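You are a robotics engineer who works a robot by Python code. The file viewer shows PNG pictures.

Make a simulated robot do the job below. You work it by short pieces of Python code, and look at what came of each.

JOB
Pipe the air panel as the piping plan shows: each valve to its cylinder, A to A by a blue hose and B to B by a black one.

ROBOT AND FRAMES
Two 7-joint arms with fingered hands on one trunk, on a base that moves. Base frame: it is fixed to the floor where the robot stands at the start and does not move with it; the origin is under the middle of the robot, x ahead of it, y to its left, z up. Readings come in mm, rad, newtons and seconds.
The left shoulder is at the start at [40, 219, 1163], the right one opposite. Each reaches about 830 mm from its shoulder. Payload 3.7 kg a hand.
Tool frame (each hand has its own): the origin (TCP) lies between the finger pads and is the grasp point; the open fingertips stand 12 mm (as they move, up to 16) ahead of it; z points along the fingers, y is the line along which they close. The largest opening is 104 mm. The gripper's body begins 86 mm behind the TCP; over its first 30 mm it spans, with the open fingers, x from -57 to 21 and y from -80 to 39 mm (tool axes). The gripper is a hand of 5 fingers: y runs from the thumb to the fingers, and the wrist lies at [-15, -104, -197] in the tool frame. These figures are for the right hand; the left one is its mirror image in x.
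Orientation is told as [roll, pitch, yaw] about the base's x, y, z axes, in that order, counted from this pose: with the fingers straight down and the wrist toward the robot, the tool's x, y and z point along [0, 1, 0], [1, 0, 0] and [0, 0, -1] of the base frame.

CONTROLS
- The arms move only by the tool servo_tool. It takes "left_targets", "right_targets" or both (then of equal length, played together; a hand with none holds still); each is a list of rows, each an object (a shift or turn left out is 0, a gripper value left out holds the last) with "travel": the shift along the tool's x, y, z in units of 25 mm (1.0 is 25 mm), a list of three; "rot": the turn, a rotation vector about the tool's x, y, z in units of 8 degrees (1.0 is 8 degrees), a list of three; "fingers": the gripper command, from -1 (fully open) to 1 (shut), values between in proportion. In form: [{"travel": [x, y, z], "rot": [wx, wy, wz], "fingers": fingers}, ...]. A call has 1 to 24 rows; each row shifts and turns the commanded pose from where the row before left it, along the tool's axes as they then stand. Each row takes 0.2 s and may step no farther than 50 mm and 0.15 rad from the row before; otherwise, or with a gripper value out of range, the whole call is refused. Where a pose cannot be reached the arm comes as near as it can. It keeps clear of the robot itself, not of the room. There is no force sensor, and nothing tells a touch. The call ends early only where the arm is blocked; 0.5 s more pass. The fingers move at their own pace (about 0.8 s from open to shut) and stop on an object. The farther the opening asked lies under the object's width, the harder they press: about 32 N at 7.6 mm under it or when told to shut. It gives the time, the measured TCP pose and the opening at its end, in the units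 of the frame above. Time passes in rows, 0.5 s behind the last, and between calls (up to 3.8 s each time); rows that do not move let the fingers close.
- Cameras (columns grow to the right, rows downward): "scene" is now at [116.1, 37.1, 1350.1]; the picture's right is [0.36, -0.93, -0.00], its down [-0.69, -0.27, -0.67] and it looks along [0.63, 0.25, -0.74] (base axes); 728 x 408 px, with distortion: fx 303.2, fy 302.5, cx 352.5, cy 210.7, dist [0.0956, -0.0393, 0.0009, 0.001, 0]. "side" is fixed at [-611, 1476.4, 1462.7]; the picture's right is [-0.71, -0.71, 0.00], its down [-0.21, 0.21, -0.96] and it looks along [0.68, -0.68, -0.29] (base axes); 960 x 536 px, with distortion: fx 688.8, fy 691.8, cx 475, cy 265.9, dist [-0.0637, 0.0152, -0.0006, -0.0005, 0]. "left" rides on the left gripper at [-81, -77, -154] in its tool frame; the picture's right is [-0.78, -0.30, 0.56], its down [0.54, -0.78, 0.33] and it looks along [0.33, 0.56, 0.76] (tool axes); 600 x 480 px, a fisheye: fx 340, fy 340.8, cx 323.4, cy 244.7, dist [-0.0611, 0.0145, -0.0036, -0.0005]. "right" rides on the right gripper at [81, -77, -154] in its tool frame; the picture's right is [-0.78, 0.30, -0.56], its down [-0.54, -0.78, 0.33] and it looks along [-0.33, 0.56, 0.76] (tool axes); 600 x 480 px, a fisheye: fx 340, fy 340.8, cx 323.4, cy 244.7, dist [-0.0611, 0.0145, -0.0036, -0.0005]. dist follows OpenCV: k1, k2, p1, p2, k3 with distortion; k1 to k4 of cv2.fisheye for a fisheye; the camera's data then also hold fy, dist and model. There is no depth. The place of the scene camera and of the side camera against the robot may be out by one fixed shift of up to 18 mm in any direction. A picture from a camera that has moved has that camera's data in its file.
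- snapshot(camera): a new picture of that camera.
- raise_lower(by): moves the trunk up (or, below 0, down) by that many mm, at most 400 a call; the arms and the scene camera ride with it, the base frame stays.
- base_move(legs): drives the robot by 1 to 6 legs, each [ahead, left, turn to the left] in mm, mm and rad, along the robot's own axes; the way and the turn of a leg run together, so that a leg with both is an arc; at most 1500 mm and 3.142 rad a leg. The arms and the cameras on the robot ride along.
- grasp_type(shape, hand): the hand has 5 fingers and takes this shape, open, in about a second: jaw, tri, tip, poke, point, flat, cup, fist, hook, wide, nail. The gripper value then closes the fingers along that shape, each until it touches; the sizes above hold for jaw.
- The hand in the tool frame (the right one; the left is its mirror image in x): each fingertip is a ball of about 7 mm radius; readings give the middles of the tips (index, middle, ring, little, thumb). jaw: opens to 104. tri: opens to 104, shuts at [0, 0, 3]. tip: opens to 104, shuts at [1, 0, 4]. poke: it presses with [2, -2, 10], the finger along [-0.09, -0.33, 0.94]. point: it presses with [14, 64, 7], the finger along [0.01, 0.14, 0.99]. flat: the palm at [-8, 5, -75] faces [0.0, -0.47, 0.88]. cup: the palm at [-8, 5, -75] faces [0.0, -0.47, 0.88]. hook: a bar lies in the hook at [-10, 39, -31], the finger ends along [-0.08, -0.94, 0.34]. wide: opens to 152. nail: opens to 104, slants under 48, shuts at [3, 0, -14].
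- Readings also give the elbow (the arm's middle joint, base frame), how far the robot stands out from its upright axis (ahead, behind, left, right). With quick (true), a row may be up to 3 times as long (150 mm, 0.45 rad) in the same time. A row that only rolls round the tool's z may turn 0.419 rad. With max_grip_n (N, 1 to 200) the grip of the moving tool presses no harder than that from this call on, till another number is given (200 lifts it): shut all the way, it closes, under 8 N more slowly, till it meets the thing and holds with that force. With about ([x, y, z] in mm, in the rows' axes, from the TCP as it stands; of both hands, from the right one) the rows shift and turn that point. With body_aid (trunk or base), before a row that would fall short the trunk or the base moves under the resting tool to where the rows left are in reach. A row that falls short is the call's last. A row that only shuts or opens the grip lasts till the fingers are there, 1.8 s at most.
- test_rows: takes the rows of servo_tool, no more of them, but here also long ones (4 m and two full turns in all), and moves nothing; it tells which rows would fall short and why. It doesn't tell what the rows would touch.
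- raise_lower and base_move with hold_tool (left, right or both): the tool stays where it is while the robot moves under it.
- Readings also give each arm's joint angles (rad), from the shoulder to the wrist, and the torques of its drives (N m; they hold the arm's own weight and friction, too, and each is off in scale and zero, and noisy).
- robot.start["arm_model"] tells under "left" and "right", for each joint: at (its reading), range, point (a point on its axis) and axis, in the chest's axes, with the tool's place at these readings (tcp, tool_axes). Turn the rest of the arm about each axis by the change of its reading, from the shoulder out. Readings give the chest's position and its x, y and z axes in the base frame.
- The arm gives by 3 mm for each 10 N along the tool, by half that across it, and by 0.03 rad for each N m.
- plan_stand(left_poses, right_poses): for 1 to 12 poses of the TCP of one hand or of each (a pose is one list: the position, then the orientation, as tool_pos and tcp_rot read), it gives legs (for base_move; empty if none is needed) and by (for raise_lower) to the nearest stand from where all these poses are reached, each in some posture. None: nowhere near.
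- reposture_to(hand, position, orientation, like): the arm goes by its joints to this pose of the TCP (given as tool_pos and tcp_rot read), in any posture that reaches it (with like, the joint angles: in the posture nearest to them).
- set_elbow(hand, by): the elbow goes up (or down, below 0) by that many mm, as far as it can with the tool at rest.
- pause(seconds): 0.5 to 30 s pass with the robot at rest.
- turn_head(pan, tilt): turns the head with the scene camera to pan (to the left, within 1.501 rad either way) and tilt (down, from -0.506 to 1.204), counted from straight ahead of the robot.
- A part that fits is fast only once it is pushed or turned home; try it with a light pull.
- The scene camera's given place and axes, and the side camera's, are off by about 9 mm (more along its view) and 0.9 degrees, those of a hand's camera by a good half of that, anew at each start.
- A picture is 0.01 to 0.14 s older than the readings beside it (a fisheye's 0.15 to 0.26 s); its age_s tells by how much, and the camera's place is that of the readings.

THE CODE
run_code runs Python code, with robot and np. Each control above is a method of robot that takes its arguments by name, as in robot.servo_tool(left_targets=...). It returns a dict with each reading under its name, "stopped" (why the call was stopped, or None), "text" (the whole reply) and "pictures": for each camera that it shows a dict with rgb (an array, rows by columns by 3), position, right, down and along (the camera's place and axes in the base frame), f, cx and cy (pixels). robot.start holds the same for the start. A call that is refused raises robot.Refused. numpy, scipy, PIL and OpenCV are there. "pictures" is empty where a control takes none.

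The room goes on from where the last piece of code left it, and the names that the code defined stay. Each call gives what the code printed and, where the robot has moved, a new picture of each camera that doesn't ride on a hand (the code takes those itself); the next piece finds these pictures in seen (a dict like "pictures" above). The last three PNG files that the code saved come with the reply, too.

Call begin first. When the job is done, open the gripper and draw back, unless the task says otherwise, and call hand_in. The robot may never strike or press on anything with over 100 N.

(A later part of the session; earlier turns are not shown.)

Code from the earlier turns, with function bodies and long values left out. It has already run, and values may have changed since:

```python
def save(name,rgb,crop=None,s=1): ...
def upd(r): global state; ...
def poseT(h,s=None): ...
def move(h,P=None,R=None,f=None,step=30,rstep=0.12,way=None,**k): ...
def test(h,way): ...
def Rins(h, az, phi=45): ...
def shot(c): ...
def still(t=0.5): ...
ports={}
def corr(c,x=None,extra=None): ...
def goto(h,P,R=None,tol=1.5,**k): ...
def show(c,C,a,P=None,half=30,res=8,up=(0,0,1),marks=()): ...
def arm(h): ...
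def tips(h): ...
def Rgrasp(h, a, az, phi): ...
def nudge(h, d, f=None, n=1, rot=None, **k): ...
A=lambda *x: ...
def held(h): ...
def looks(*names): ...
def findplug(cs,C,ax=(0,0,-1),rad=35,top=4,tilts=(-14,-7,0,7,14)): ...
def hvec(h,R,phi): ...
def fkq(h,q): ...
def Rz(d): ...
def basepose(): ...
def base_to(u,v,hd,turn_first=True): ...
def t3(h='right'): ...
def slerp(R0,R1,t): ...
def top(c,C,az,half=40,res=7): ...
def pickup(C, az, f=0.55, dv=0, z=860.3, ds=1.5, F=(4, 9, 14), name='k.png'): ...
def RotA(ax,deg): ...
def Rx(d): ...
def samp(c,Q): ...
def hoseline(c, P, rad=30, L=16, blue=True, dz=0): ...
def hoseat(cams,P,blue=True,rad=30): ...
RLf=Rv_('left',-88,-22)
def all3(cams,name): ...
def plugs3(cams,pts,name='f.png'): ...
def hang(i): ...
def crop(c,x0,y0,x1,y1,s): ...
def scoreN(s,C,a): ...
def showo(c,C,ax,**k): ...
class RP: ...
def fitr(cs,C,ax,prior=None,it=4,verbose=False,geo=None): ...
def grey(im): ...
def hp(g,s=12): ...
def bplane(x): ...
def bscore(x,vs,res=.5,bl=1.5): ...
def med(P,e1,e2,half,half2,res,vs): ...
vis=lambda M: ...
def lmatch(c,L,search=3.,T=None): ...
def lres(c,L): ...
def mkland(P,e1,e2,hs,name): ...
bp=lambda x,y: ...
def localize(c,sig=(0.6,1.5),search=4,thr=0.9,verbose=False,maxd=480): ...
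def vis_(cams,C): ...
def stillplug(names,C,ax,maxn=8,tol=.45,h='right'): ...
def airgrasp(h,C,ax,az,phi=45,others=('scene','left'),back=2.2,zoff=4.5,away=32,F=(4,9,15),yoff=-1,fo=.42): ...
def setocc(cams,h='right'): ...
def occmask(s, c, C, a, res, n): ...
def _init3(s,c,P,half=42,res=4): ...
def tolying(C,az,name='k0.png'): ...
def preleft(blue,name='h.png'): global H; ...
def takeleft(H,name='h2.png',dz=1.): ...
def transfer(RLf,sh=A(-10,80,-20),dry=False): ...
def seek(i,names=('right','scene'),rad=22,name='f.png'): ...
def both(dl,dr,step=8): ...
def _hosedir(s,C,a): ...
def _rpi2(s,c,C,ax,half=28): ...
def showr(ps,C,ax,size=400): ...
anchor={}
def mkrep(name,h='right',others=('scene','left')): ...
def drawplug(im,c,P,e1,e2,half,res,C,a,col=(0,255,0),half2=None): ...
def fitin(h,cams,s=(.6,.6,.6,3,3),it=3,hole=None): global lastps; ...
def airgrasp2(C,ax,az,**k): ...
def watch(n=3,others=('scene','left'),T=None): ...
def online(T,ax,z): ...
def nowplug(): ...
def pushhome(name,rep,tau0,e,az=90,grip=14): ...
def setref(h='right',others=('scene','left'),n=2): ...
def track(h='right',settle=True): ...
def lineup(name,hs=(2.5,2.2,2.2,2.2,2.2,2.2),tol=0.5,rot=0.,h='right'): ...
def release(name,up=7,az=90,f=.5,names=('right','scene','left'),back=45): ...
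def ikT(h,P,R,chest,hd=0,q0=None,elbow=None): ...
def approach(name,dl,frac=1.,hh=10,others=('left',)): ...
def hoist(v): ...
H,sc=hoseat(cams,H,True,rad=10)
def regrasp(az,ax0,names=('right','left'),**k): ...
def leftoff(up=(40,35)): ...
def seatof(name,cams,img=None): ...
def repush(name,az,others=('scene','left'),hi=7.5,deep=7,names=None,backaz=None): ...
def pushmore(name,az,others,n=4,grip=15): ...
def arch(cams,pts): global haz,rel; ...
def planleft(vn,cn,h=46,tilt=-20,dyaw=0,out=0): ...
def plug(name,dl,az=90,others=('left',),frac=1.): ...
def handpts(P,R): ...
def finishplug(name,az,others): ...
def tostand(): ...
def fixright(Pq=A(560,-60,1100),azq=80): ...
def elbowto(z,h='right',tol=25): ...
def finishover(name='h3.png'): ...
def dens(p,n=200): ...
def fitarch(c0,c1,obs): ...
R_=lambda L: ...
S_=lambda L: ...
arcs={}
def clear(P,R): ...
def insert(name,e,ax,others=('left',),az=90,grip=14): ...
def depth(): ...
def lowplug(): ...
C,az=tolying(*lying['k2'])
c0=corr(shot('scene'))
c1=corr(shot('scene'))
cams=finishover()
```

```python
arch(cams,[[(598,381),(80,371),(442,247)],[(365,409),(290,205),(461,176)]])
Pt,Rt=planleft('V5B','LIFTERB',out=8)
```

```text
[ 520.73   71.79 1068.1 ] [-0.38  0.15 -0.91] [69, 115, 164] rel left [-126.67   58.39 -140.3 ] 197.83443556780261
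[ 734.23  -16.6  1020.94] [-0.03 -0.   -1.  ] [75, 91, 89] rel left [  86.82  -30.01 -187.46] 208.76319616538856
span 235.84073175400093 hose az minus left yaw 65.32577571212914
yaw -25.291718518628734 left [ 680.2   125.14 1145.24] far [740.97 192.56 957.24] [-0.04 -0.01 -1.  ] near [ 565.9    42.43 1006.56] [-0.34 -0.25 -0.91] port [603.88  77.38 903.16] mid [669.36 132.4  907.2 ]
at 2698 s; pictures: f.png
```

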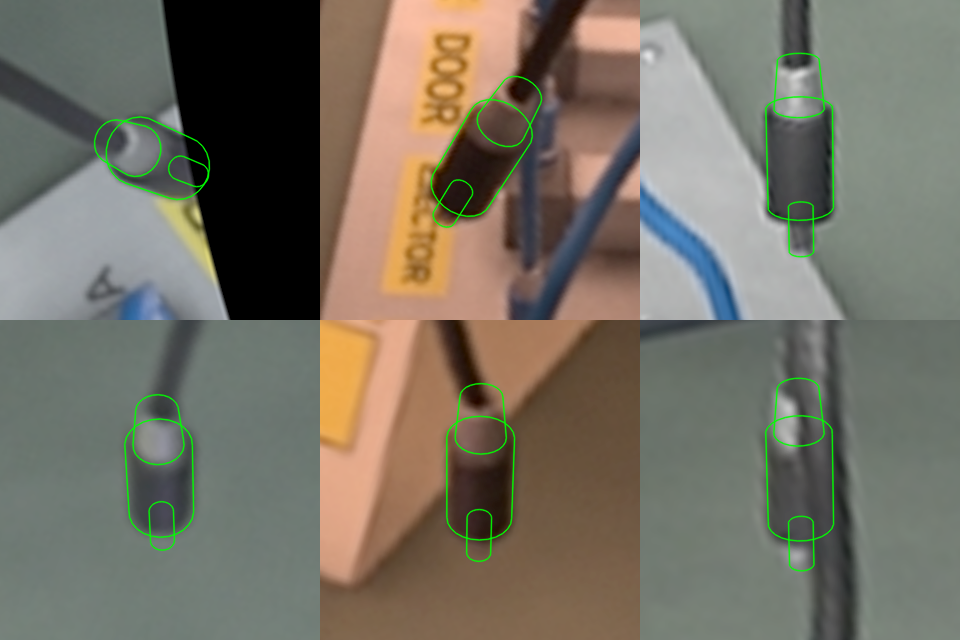

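```python
def losclear(cam,X,Q):
    d=X-cam; L=np.linalg.norm(d); d/=L; t=(Q-cam)@d; m=(t>10)&(t<L-25); r=np.linalg.norm(Q-cam-np.outer(t,d),axis=1)
    return np.min(((r-3)*L/t)[m])
for dy in (-12,-6,0,6,12,18):
    Pt,Rt=planleft('V5B','LIFTERB',out=8,dyaw=dy); cam=Pt+Rt@A(-81,-77,-154)
    print('   ',dy,[round(losclear(cam+A(0,0,dz),ports['V5B']+A(0,0,h),arcs['V5A']),1) for dz,h in ((0,46),(-28,5),(-28,30))],[round(losclear(cam+A(0,0,dz),ports['LIFTERB']+A(0,0,h),arcs['V5A']),1) for dz,h in ((-50,5),(-50,30))])
for az_ in (124,130,136):
    Rg=Rins('right',az_,45); cam=ports['V5B']+A(0,0,20)+Rg@A(81,-77,-154); print(az_,cam,losclear(cam,ports['V5B']+A(0,0,20),arcs['V5A']),np.linalg.norm(arcs['V5A']-cam,axis=1).min())
for az_ in (110,122,134):
    Rg=Rins('right',az_,45); cam=ports['LIFTERB']+A(0,0,20)+Rg@A(81,-77,-154); print(az_,cam,losclear(cam,ports['LIFTERB']+A(0,0,20),arcs['V5A']),np.linalg.norm(arcs['V5A']-cam,axis=1).min())
```

```text
yaw -37.291718518628734 left [ 667.51  139.24 1145.24] far [740.97 192.56 957.24] [-0.04 -0.   -1.  ] near [ 538.51   82.11 1006.56] [-0.38 -0.18 -0.91] port [603.88  77.38 903.16] mid [669.36 132.4  907.2 ]
    -12 [np.float64(-2.3), np.float64(2.1), np.float64(-0.1)] [np.float64(9.7), np.float64(3.7)]
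yaw -31.291718518628734 left [ 673.48  131.86 1145.24] far [740.97 192.56 957.24] [-0.04 -0.01 -1.  ] near [ 551.16   61.55 1006.56] [-0.36 -0.22 -0.91] port [603.88  77.38 903.16] mid [669.36 132.4  907.2 ]
    -6 [np.float64(1.1), np.float64(-0.4), np.float64(-2.9)] [np.float64(1.5), np.float64(5.4)]
yaw -25.291718518628734 left [ 680.2   125.14 1145.24] far [740.97 192.56 957.24] [-0.04 -0.01 -1.  ] near [ 565.9    42.43 1006.56] [-0.34 -0.25 -0.91] port [603.88  77.38 903.16] mid [669.36 132.4  907.2 ]
    0 [np.float64(11.9), np.float64(13.1), np.float64(12.4)] [np.float64(25.6), np.float64(26.9)]
yaw -19.291718518628734 left [ 687.58  119.15 1145.24] far [740.97 192.56 957.24] [-0.04 -0.01 -1.  ] near [ 582.55   24.95 1006.56] [-0.31 -0.29 -0.91] port [603.88  77.38 903.16] mid [669.36 132.4  907.2 ]
    6 [np.float64(18.6), np.float64(18.9), np.float64(18.2)] [np.float64(50.7), np.float64(48.8)]
yaw -13.291718518628734 left [ 695.54  113.97 1145.24] far [740.97 192.56 957.24] [-0.04 -0.02 -1.  ] near [ 600.93    9.31 1006.56] [-0.28 -0.32 -0.91] port [603.88  77.38 903.16] mid [669.36 132.4  907.2 ]
    12 [np.float64(23.9), np.float64(24.0), np.float64(23.2)] [np.float64(74.3), np.float64(69.5)]
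yaw -7.291718518628734 left [ 704.01  109.66 1145.24] far [740.97 192.56 957.24] [-0.04 -0.02 -1.  ] near [ 620.86   -4.32 1006.56] [-0.24 -0.34 -0.91] port [603.88  77.38 903.16] mid [669.36 132.4  907.2 ]
    18 [np.float64(28.3), np.float64(28.4), np.float64(27.7)] [np.float64(77.2), np.float64(81.2)]
124 [ 699.87  101.56 1097.41] 44.48807371070374 84.99010375652145
130 [ 709.04   98.37 1097.41] 45.83600200658987 92.77330656082341
136 [ 718.49   96.16 1097.41] 46.99558665695246 100.13129445988298
110 [ 549.18    2.54 1089.33] 79.01090710260696 107.17858472044439
122 [ 565.93   -7.2  1089.33] 85.09882662648045 116.4513416353858
134 [ 584.35  -13.24 1089.33] 85.23113503103913 123.4811336518994
at 2698 s; pictures: none, as the robot has not moved
```

```python
Pt,Rt=planleft('V5B','LIFTERB',out=4,dyaw=0)
for (u,v) in ((175,185),(190,185)):
    ch=A(u,v,basepose()[0][2]); print(u,v,'L',*ikT('left',Pt,Rt,ch))
    for n,az_,off in (('V5B',140,A(0,0,15)),('V5B',140,A(25,-20,50)),('LIFTERB',120,A(0,0,15))): print('  R',n,*ikT('right',ports[n]+off,Rins('right',az_,45),ch))
move('right',A(570,-130,1090),Rins('right',88,45))
move('left',poseT('left')[0]+A(-10,-40,10),step=12)
base_to(185,185,0)
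PL,RL=poseT('left')
move('left',way=[(A(690,-10,1215),slerp(RL,Rt,.5)),(Pt+A(15,-75,50),Rt)],step=14,rstep=.06); arm('left')
goto('left',Pt+A(8,-22,12),Rt,step=10,tol=3); goto('left',Pt,Rt,step=8,tol=3); arm('left'); arm('right')
```

```text
yaw -25.291718518628734 left [ 677.14  122.56 1145.24] far [737.91 189.98 957.24] [-0.04 -0.01 -1.  ] near [ 562.83   39.86 1006.56] [-0.34 -0.25 -0.91] port [603.88  77.38 903.16] mid [669.36 132.4  907.2 ]
175 185 L [ 1.86  0.36 -1.47  1.86  0.99 -1.24  1.2 ] 0.0 [ 503.45  496.01 1255.32]
  R V5B [ 1.15  0.2  -0.89  0.75  1.81 -1.34 -0.31] 0.0 [ 504.7   -83.57 1051.5 ]
  R V5B [ 1.28  0.14 -0.85  0.51  1.8  -1.44 -0.4 ] 0.0 [ 519.4   -64.83 1089.55]
  R LIFTERB [ 0.57  0.83 -0.61  1.85  1.61 -1.04  0.28] 0.0 [ 346.79 -260.81  988.15]
190 185 L [ 1.88  0.36 -1.48  1.91  0.99 -1.26  1.25] 0.0 [ 515.56  497.92 1262.51]
  R V5B [ 1.11  0.26 -0.91  0.89  1.81 -1.31 -0.24] 0.0 [ 511.67 -101.13 1040.69]
  R V5B [ 1.22  0.23 -0.89  0.71  1.84 -1.4  -0.3 ] 0.0 [ 526.1   -90.54 1073.08]
  R LIFTERB [ 0.52  0.85 -0.58  1.91  1.6  -1.04  0.31] 0.0 [ 350.26 -264.95  985.18]
base (array([ 185.97,  185.53, 1164.8 ]), np.float64(0.09767397947502636)) [572.0, 341.0, 277.0, 584.0]
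left q [ 2.52 -0.01 -2.1   1.57  1.56 -0.67  1.34] elbow [ 414.84  387.23 1418.8 ] tcp [ 690.53   47.06 1196.9 ] w 0.0
left q [ 2.39  0.27 -2.04  1.89  1.19 -0.78  1.52] elbow [ 440.34  475.43 1386.1 ] tcp [ 677.21  122.87 1145.9 ] w 0.0
right q [ 0.26  1.16  0.28  1.89  1.71 -1.31  0.62] elbow [ 275.75 -321.16 1050.2 ] tcp [ 623.9  -144.21 1088.9 ] w 32.8
at 2711 s; pictures: scene, side
```

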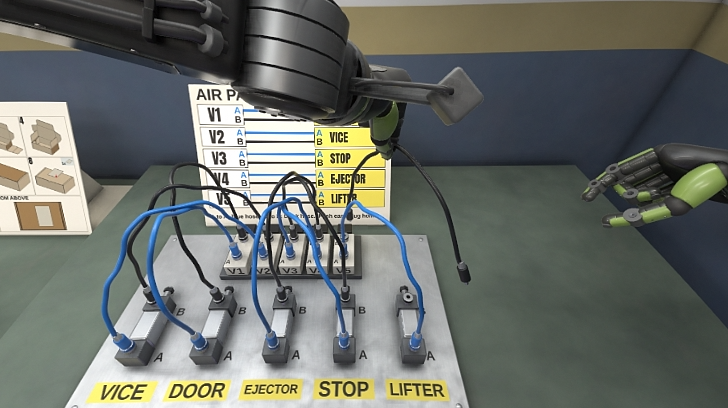

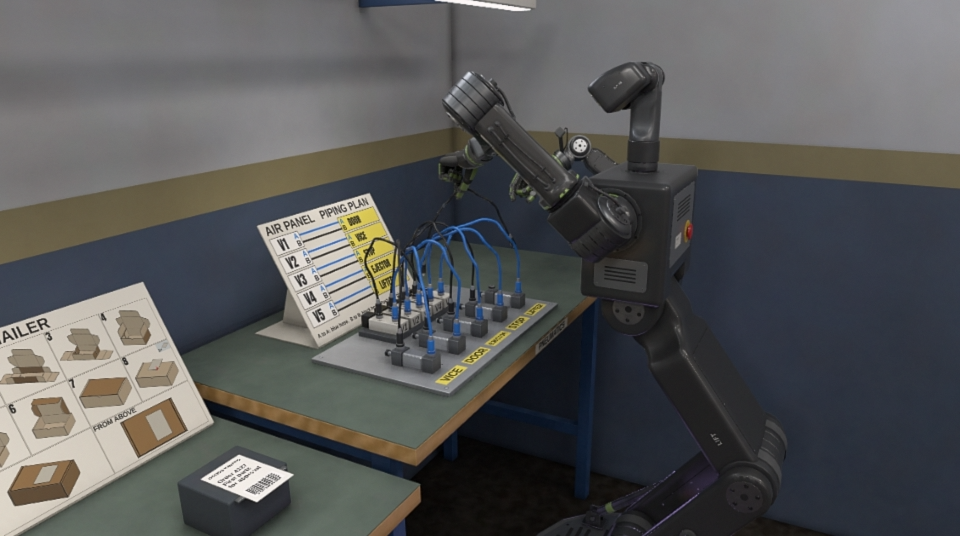

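```python
az=140; Rr_=Rins('right',az,45); Pr=A(768,138,972)
way=[(A(720,-50,1030),Rins('right',118,45)),(A(765,70,990),Rr_),(Pr,Rr_)]
t=test('right',way); print(t[:100])
if t.startswith('every'):
    move('right',way=way,step=18,rstep=.09); arm('right')
    C,ax=seek(1,names=('right','left'),rad=12)
```

```text
every row is in reach
right fingertips at the last pose, as now bent (base frame): [[701.0, 380.0, 9
right q [ 1.22  0.17 -0.56  0.61  1.56 -1.57 -0.35] elbow [ 520.85  -76.63 1073.2 ] tcp [768.63 138.32 973.  ] w 32.8
expected [738.37 190.29 957.78] [-0.04 -0.01 -1.  ] found [742.84 186.55 958.83] [ 0.01 -0.03 -1.  ] [113, 68]
[742.75 186.71 958.43] [ 0.02 -0.03 -1.  ] [0.96, 0.46]
at 2718 s; pictures: scene, side, e_f.png, f.png
```

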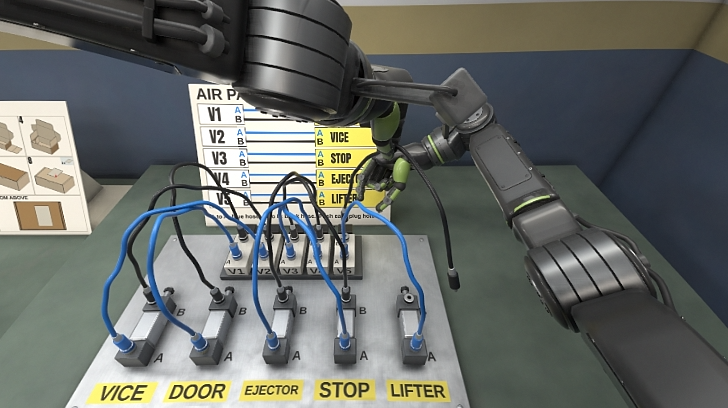

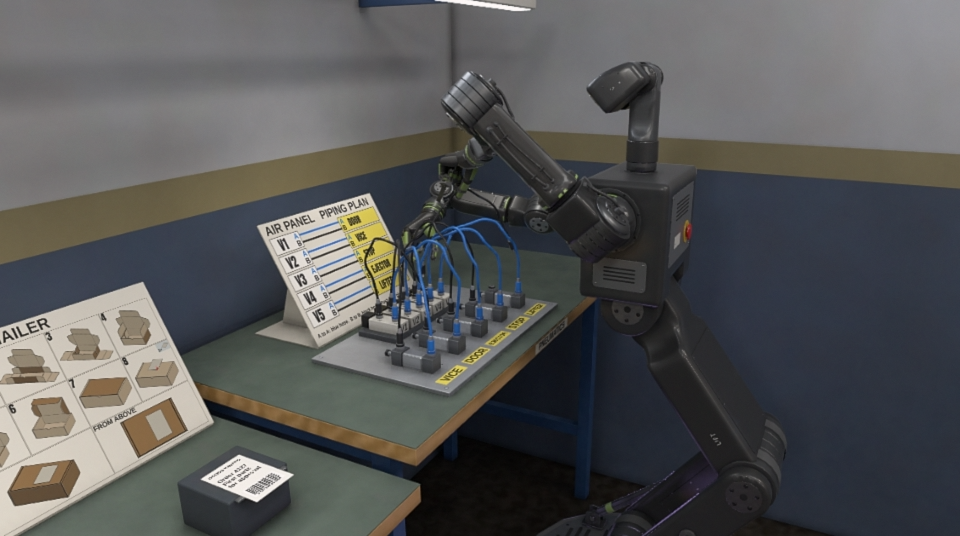

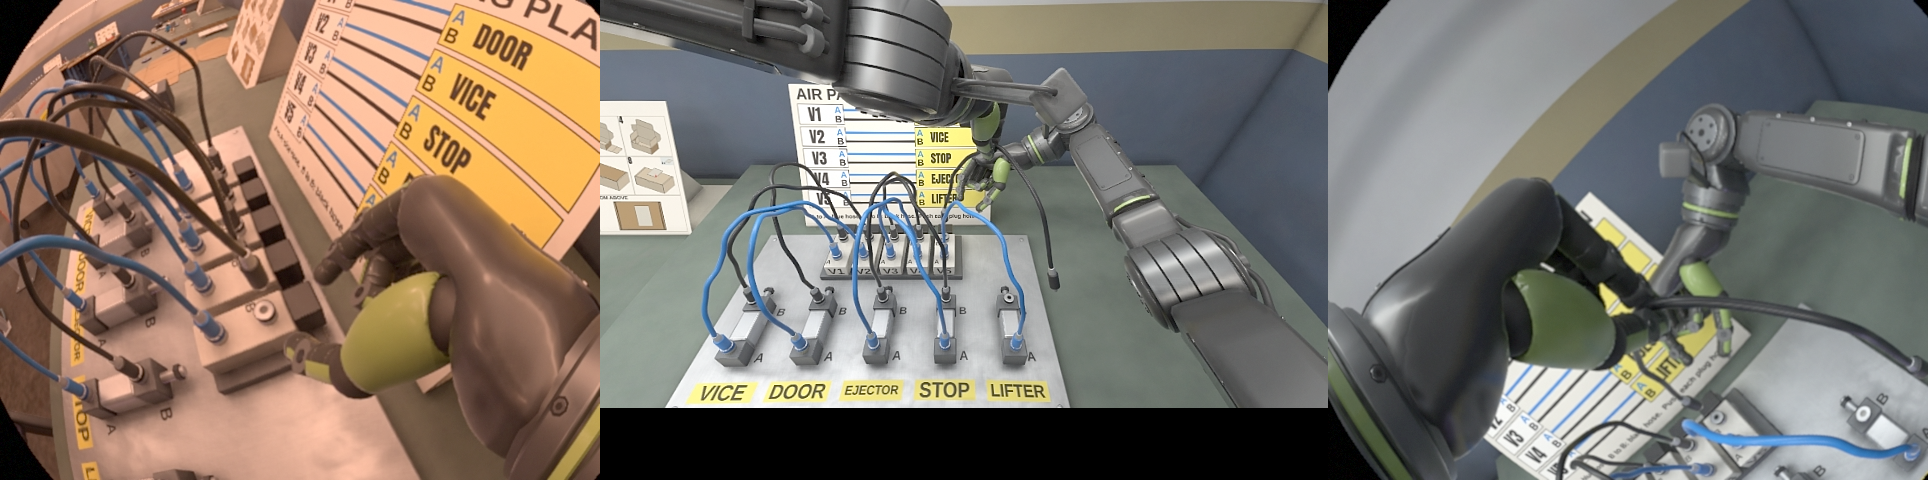

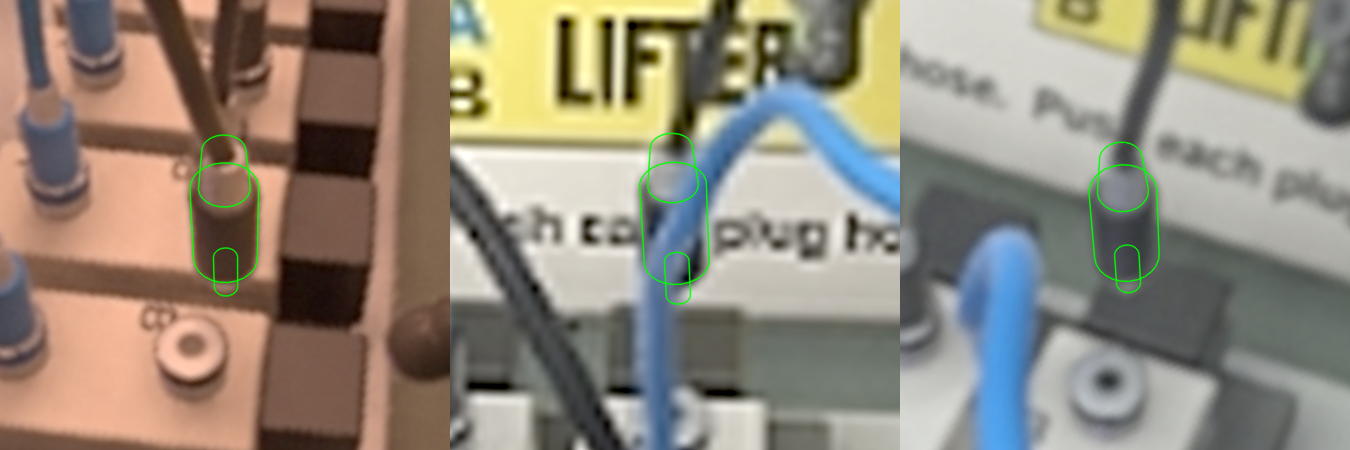

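```python
ok=airgrasp2(C,ax,az,others=('left',),zoff=4.1,back=2.8,F=(4,8),away=26); print(ok); arm('right')
```

```text
near [742.94 186.95 957.42] (array([16.54, -0.34, 25.17]), 44.5, 1.3) [0.59, 0.34]
in [742.88 187.07 957.28] (array([-3.16, -1.38,  6.38]), 44.3, 1.2) [0.69, 0.55]
in [742.92 187.13 957.18] (array([-2.77, -0.79,  5.38]), 44.2, 1.3) [0.65, 0.49]
in [742.82 187.24 957.  ] (array([-1.35, -0.67,  6.87]), 44.0, 1.3) [0.73, 0.43]
in [742.91 187.18 957.  ] (array([-1.7 , -1.61,  5.48]), 44.6, 1.8) [0.65, 0.51]
F 4 [  1.   11.5   3.9  -0.5 -12.3   3.3] 11.3
F 8 [  1.2  11.2   3.9   0.3 -11.4   3.2] 9.1
held [array([-0.79,  0.95,  5.5 ]), 45.2, 4.3] [0.72, 0.42]
anchor 3.3370420180466875
True
right q [ 1.12  0.17 -0.63  0.86  1.54 -1.47 -0.19] elbow [ 512.79  -70.51 1046.4 ] tcp [746.29 186.35 962.3 ] w 9.2
at 2729 s; pictures: scene, side, g.png
```

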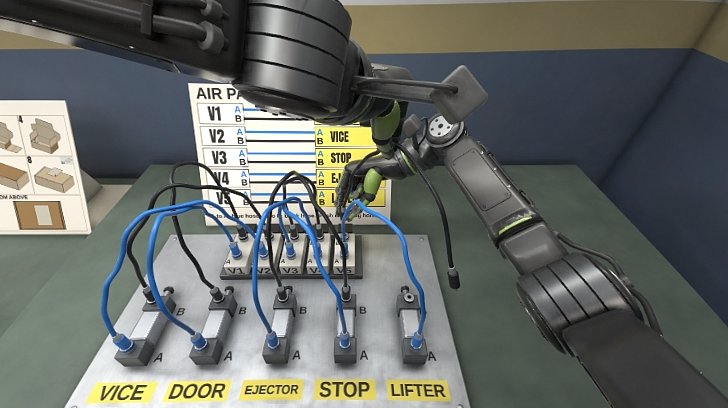

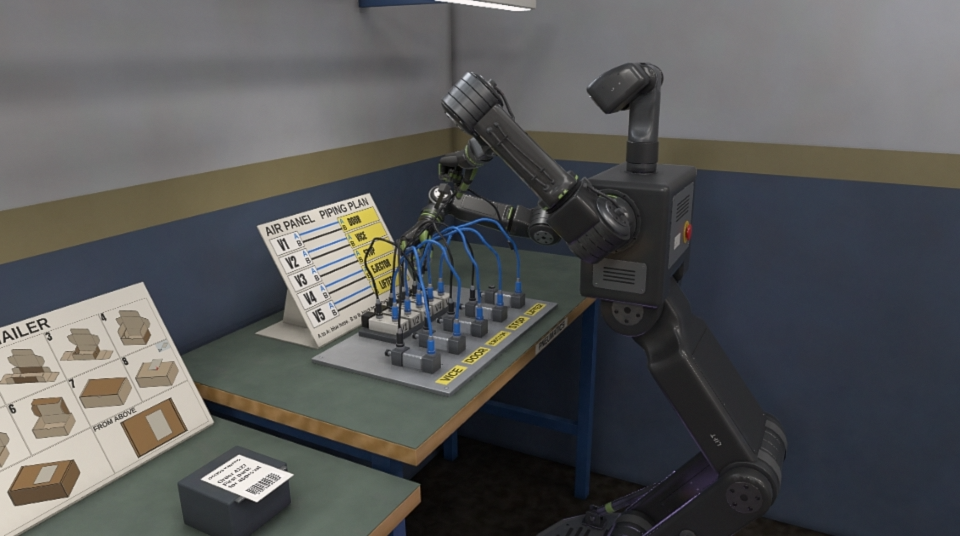

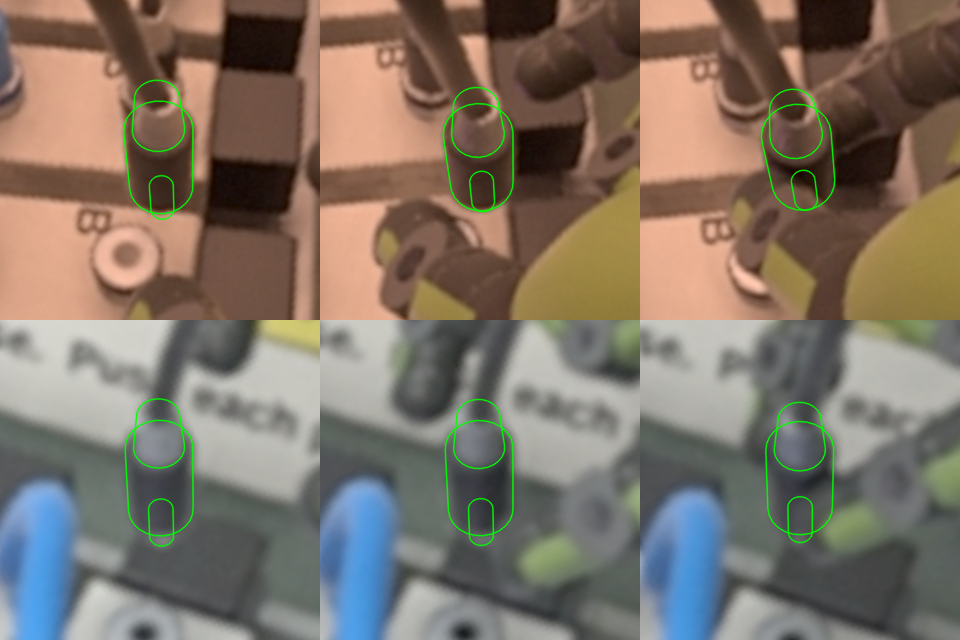

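```python
anchor['right']=None; approach('V5B',A(-5,2,-29),frac=.8,hh=8,others=('left',)); print('depth',depth(),held('right'))
```

```text
ref 2731.2 [-0.03 -0.03 -1.  ] [array([-0.75,  0.48,  5.24]), 44.8, 1.6] [0.52, 0.43] [0.66 0.42 3.82] -2.0
ref 2731.8 [-0.03 -0.03 -1.  ] [array([-0.74,  0.3 ,  5.06]), 44.9, 1.3] [0.53, 0.46] [0.67 0.25 3.64] -2.0
depth 3.1080480709225076 23.4
at 2732 s; pictures: scene, side, r.png
```

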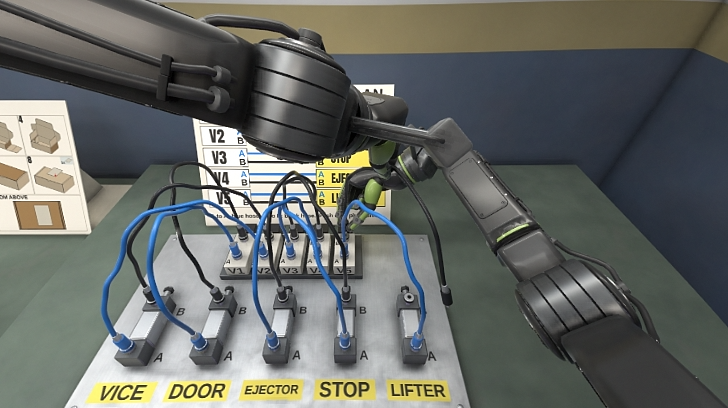

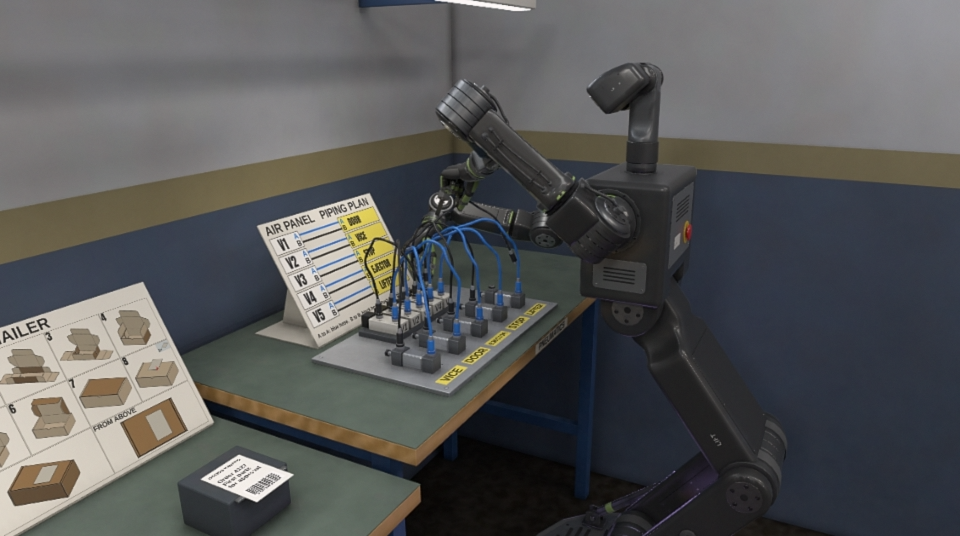

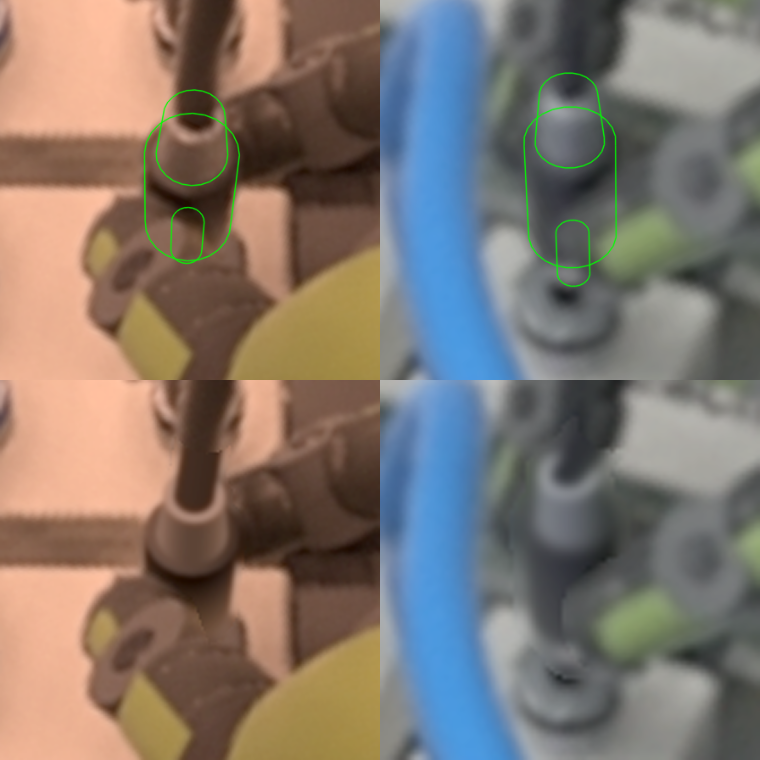

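```python
ok=finishplug('V5B',az,('left',)); print(ok)
```

```text
start [-0.03 -0.03 -1.  ] [array([-0.76,  0.38,  5.15]), 44.8, 1.4] [0.52] [-1.67 -1.52  8.48]
2732.9 [-0.02 -0.02 -1.  ] [44.8, 1.8] [0.5] off line [ 0.49 -0.42  3.81]
a by hand [ 0.62 -0.48 -2.66] seen [ 0.53 -0.25 -1.75] ax [-0.01 -0.02 -1.  ] [array([0.14, 0.17, 4.77]), 45.2, 2.6] F [-0.95 -0.39 -2.66] [  1.2  11.2   3.9   0.3 -11.6   3.2]
p0 by hand [ 1.38 -1.08 -4.56] seen [-0.01  0.03 -3.67] ax [-0.04  0.02 -1.  ] [array([1.98, 0.04, 4.57]), 42.7, 2.9] F [ 0.06  1.14 -7.81] [  1.5  11.2   4.4   2.3 -11.6   3.3]
p1 by hand [ 0.24  0.67 -6.2 ] seen [-0.05 -0.01 -5.85] ax [-0.05 -0.   -1.  ] [array([ 2.14, -0.15,  4.26]), 43.0, 1.4] F [ -0.25   1.19 -13.23] [  2.2   9.8   3.9   2.3 -11.6   3.3]
p2 by hand [ -0.86   0.43 -10.71] seen [ 0.04  0.02 -9.46] ax [ 0. -0. -1.] [array([ 2.85, -0.57,  3.21]), 45.0, 3.2] F [ -0.52   1.64 -15.65] [  2.2   9.8   3.9   2.3 -11.6   3.3]
p3 by hand [  0.02  -0.03 -11.13] seen [-0.14  0.19 -9.2 ] ax [-0.    0.01 -1.  ] [array([ 4.27, -0.62,  1.91]), 44.5, 3.3] F [ -1.13  -0.62 -16.89] [  2.2   9.8   3.9   2.3 -11.6   3.3]
True
at 2740 s; pictures: scene, side, l.png, p.png
```

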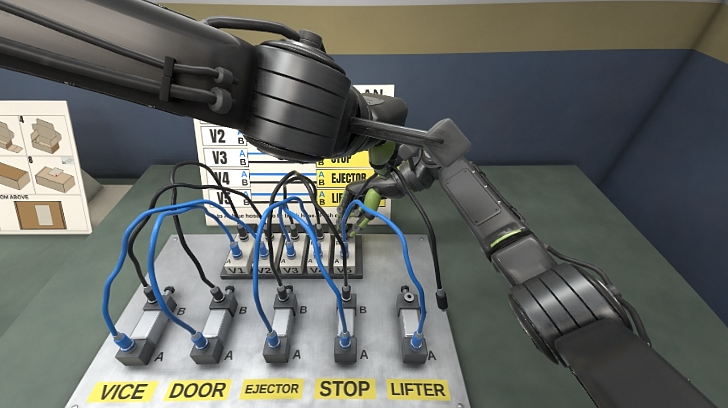

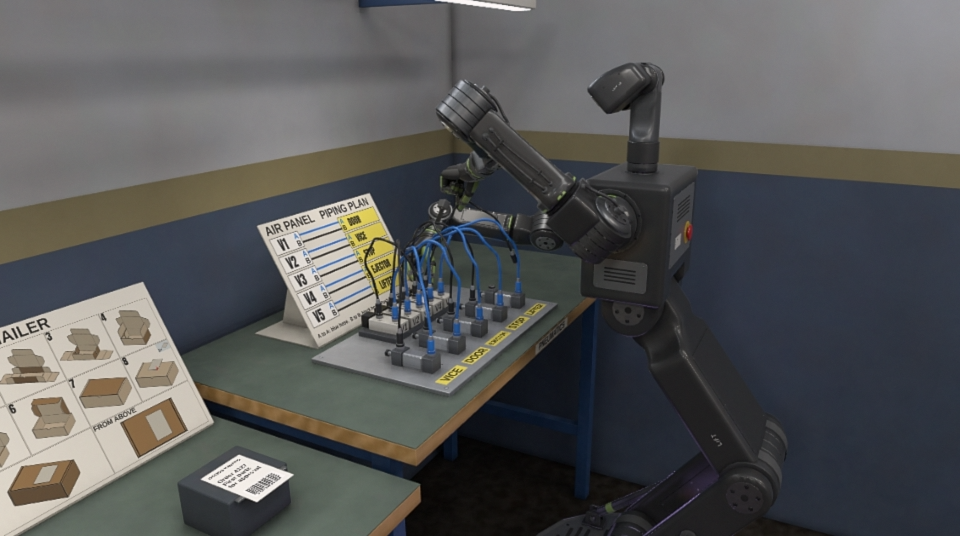

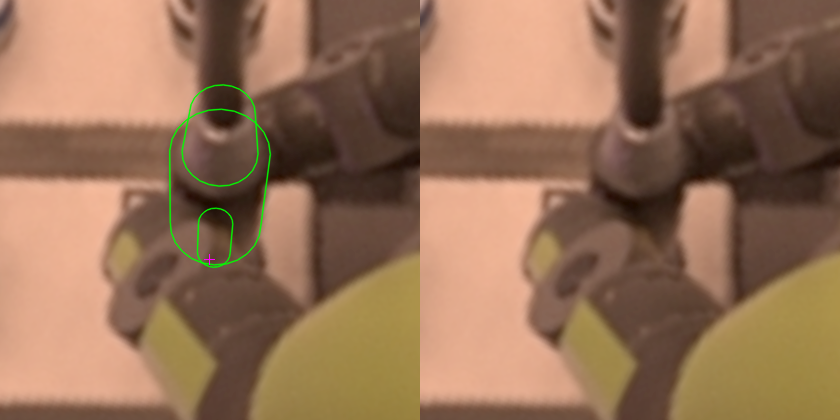

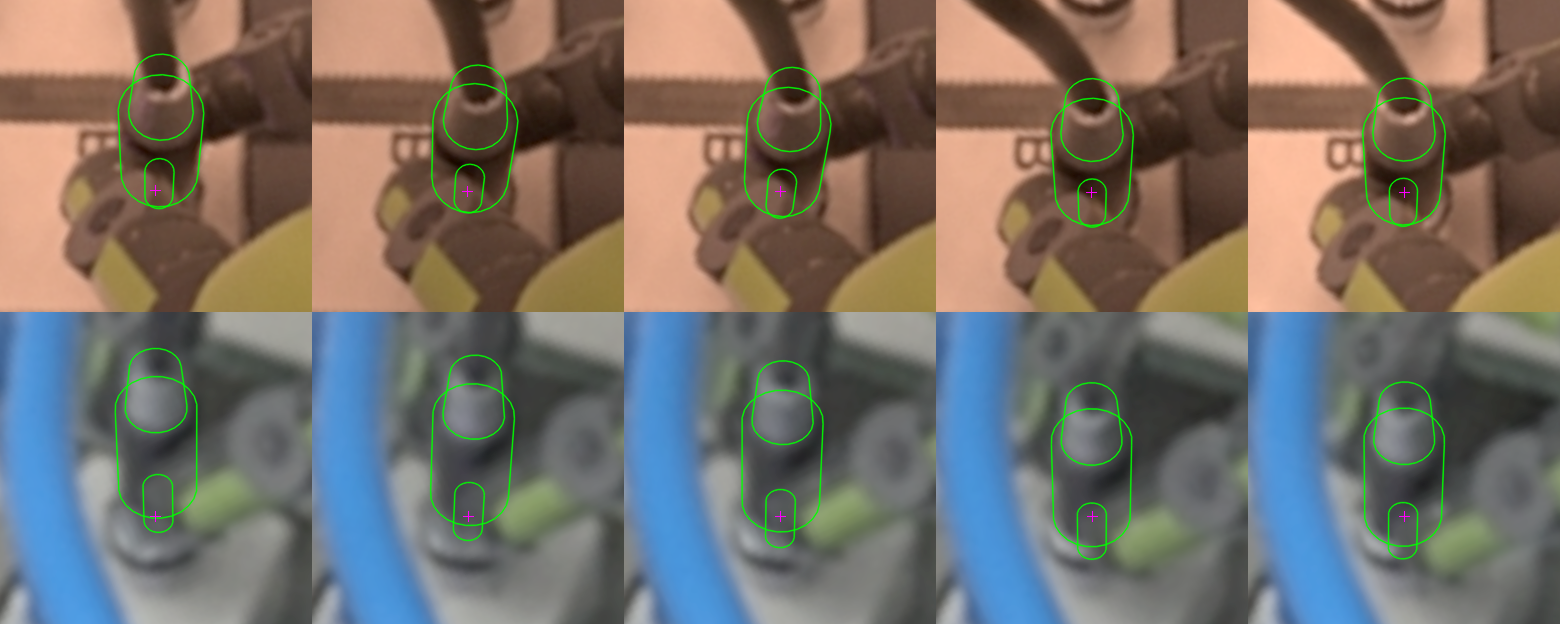

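```python
nudge('left',A(0,0,-7),n=2)
cams=release('V5B',up=4.5,az=az,names=('right','left'),back=30)
nudge('right',A(5,-55,22),n=4); arm('right')
cams=looks('right','scene','left'); C0,a0=hang(0); setocc(cams); print(C0,a0,poseT('left')[0])
seatof('V5B',[cams[0],cams[2]])
C,ax,f=findplug(vis_(cams[1:],C0),C0+A(8,0,-8),a0,rad=22); print(C,ax,f); save('f.png',np.hstack([show(c,C,ax,half=45,res=5) for c in cams[1:]])); all3(cams,'a.png')
```

```text
V5B seated [ 0.16 -0.16 10.49] [ 0.01 -0.01 -1.  ] [0.47, 0.43]
right q [ 1.25  0.2  -0.59  0.55  1.55 -1.62 -0.37] elbow [ 524.17  -81.51 1081.6 ] tcp [767.36 109.22 966.2 ] w 25.8
[559.29  40.4  971.32] [-0.34 -0.25 -0.91] [ 673.25  123.25 1110.2 ]
V5B seated [ 0.08 -0.05 10.54] [-0.    0.01 -1.  ] [0.45, 0.44] ['right', 'left']
[571.36  36.88 951.12] [-0.41 -0.24 -0.88] [139]
at 2748 s; pictures: scene, side, s.png, f.png, a.png
```

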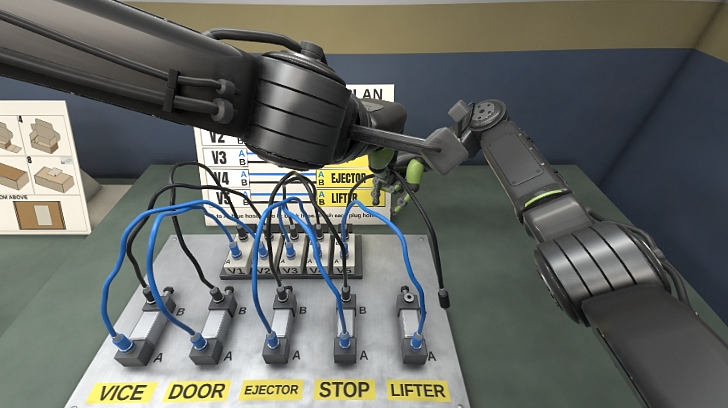

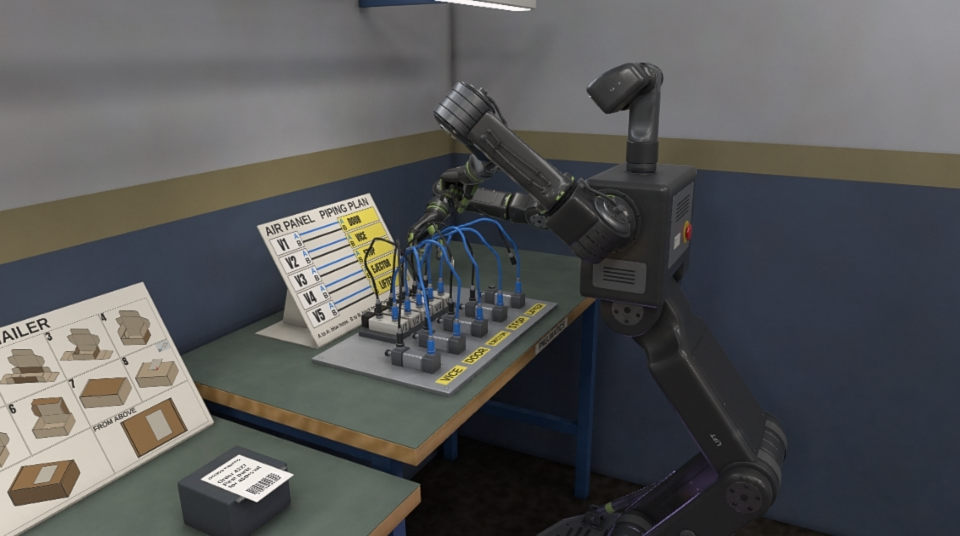

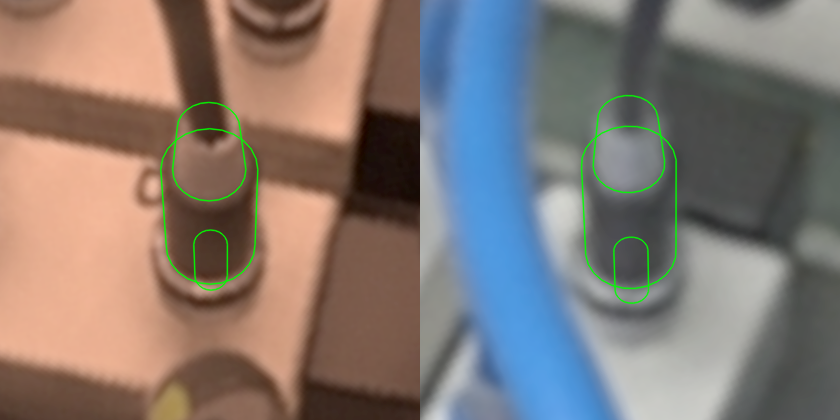

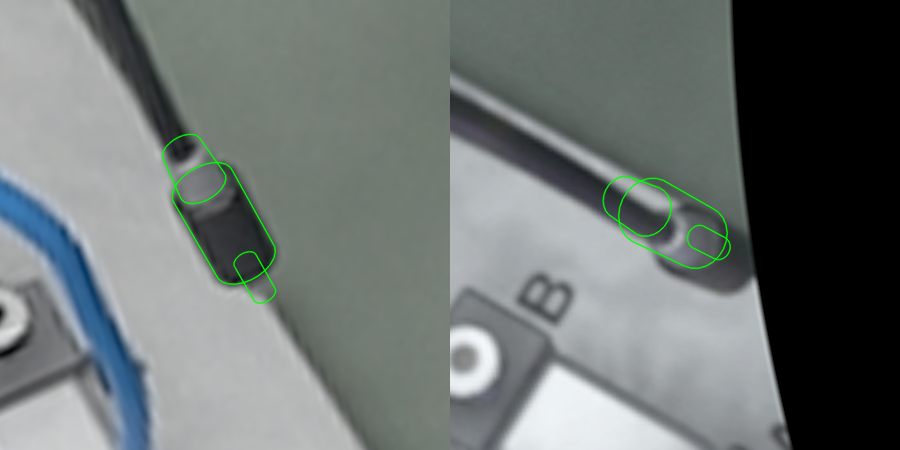

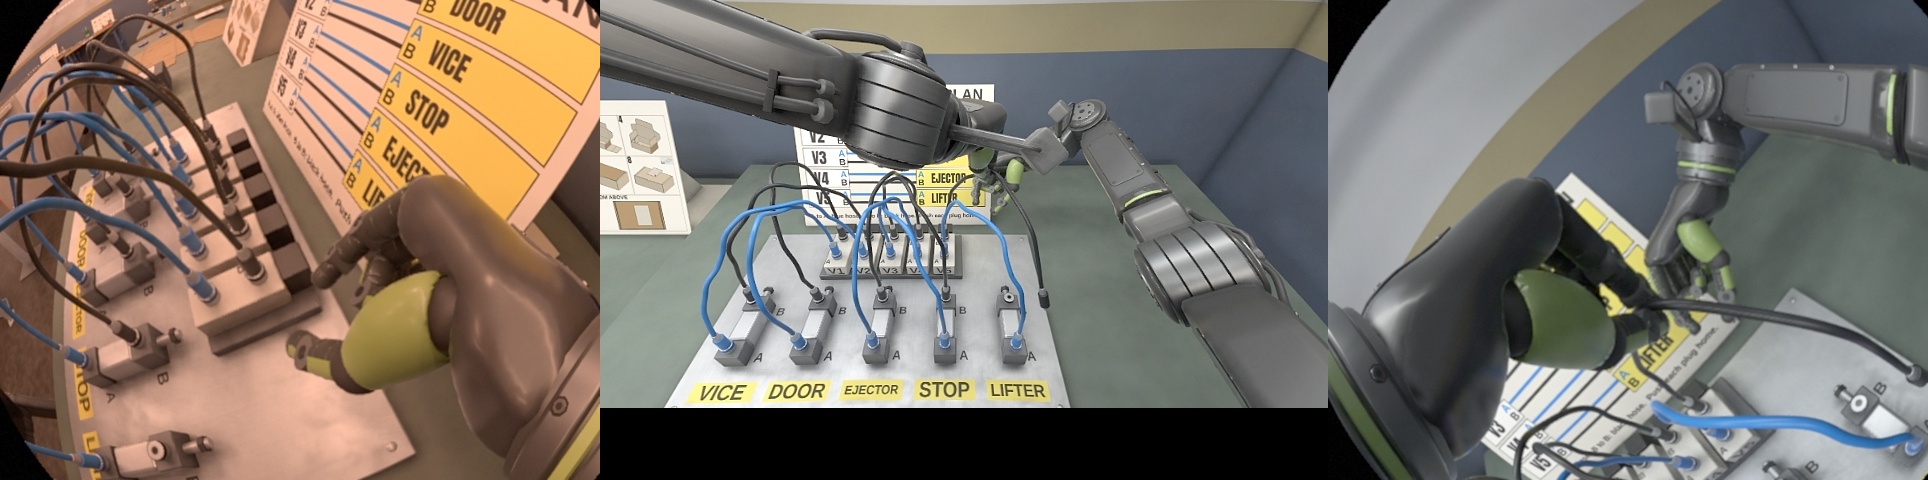

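```python
C,ax=hang(0); az=118; Rr_=Rgrasp('right',ax,az,45); hv=hvec('right',Rr_,45)
Pr=C-70*hv+A(0,0,10); PL,RL=poseT('left')
cam=C+Rr_@A(81,-77,-154); print('cam at grasp',cam,(cam-PL)@RL,np.linalg.norm(cam-(PL+RL@A(-81,-77,-154))))
way=[(A(750,20,995),Rins('right',130,45)),(A(670,-40,1000),slerp(Rins('right',122,45),Rr_,.5)),(Pr,Rr_)]
t=test('right',way); print(t[:100],Pr)
if t.startswith('every'):
    move('right',way=way,step=20,rstep=.1); arm('right')
    C,ax=seek(0,names=('right','scene'),rad=14)
```

```text
cam at grasp [ 577.56    5.58 1157.49] [-147.28  -17.69  -56.88] 131.70028540608507
every row is in reach
right fingertips at the last pose, as now bent (base frame): [[581.0, 167.0, 9 [592.98 -20.79 985.98]
miss right [3.12 0.81 0.48] 0.2
right q [ 0.76  0.89 -0.44  1.78  1.68 -1.67  0.57] elbow [ 378.52 -270.28 1028.  ] tcp [589.86 -21.6  985.5 ] w 25.8
expected [558.96  42.38 970.22] [-0.34 -0.25 -0.91] found [561.17  42.11 968.53] [-0.33 -0.27 -0.9 ] [106, 129]
[561.02  41.74 967.43] [-0.29 -0.26 -0.92] [0.37, 0.45]
at 2753 s; pictures: scene, side, e_f.png, f.png
```

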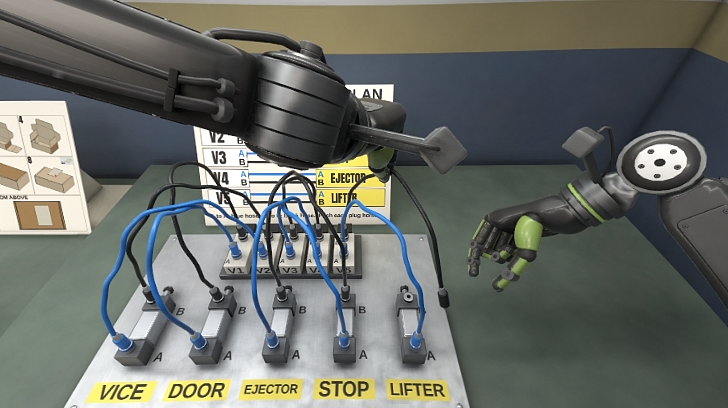

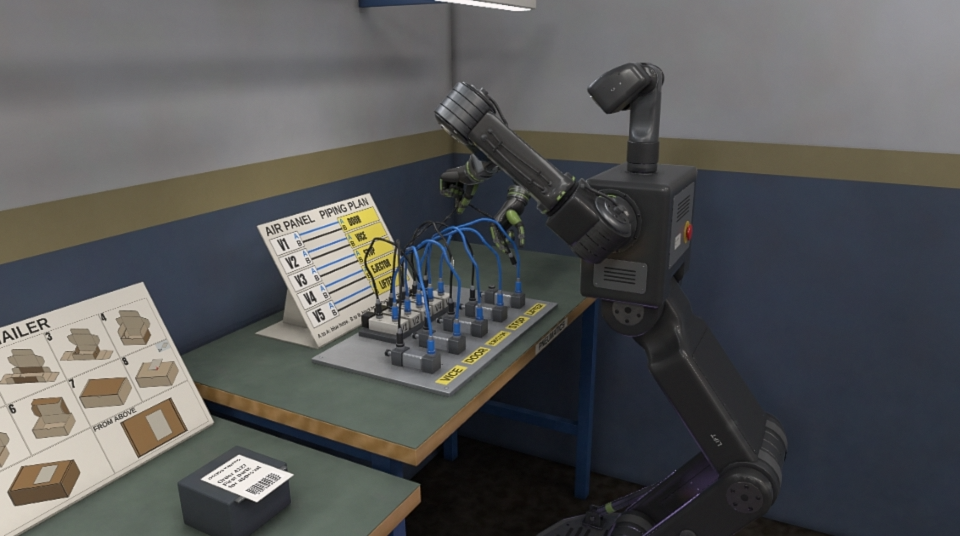

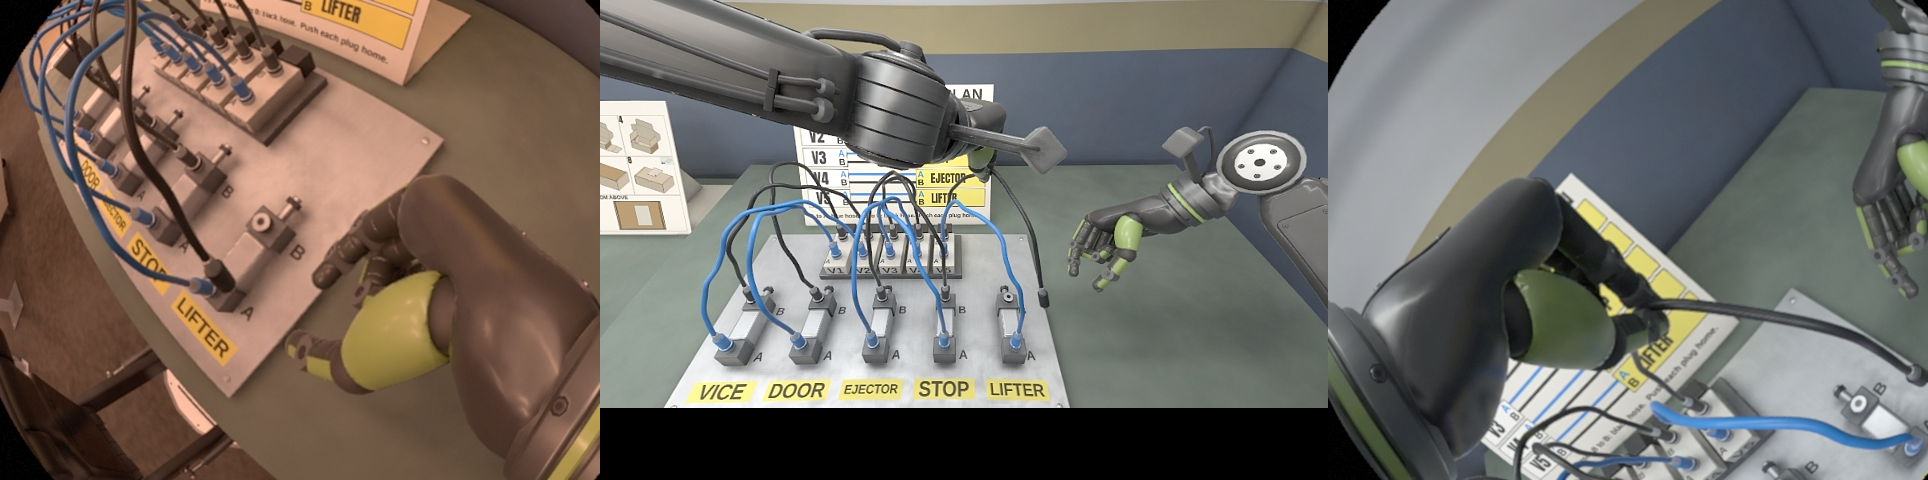

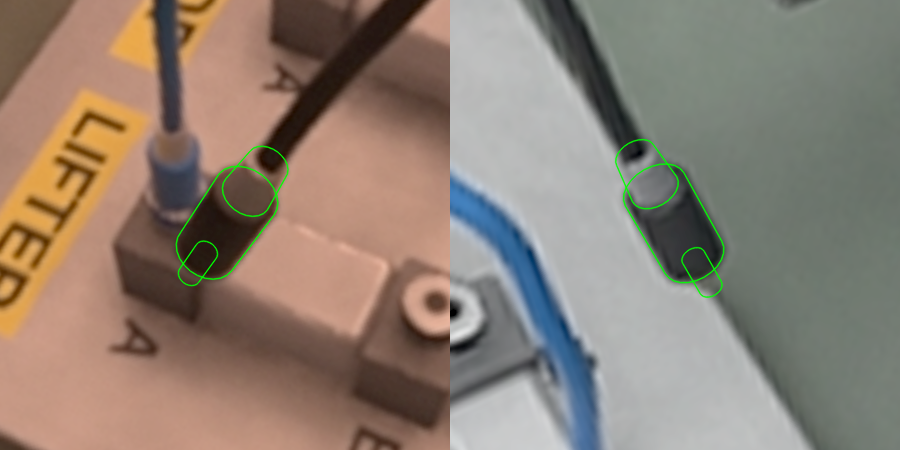

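```python
ok=airgrasp2(C,ax,az,others=('scene',),zoff=4.1,back=2.8,F=(4,8),away=26); print(ok); arm('right')
if ok:
    anchor['right']=None; approach('LIFTERB',A(-3,-3,-20),frac=.9,hh=9,others=('left',)); print('depth',depth(),held('right'))
```

```text
near [560.97  41.6  967.36] (array([17.63, -3.25, 23.27]), 45.1, -0.3) [0.41, 0.41]
in [560.93  41.51 967.3 ] (array([-2.43,  0.22,  6.04]), 45.1, -0.2) [0.37, 0.68]
F 4 [  0.3  11.9   4.2  -0.5 -11.9   3.5] 8.6
F 8 [  0.3  11.9   4.2  -0.3 -10.8   2.6] 8.6
held [array([-2.5 ,  1.16,  5.85]), 45.0, 0.6] [0.52, 0.61]
anchor 2.3668249331288864
True
right q [ 0.71  0.83 -0.49  1.98  1.58 -1.57  0.73] elbow [ 379.79 -259.27 1010.3 ] tcp [563.71  39.93 974.  ] w 8.5
ref 2763.1 [-0.03 -0.02 -1.  ] [array([-2.76,  1.  ,  6.26]), 44.9, 0.7] [0.54, 0.63] [0.05 0.94 3.44] -4.0
ref 2763.7 [-0.03 -0.02 -1.  ] [array([-2.85,  0.96,  6.33]), 45.0, 0.6] [0.52, 0.56] [-0.03  0.92  3.52] -4.0
depth 2.46594131247693 22.700000000000003
at 2764 s; pictures: scene, side, g.png, r.png
```

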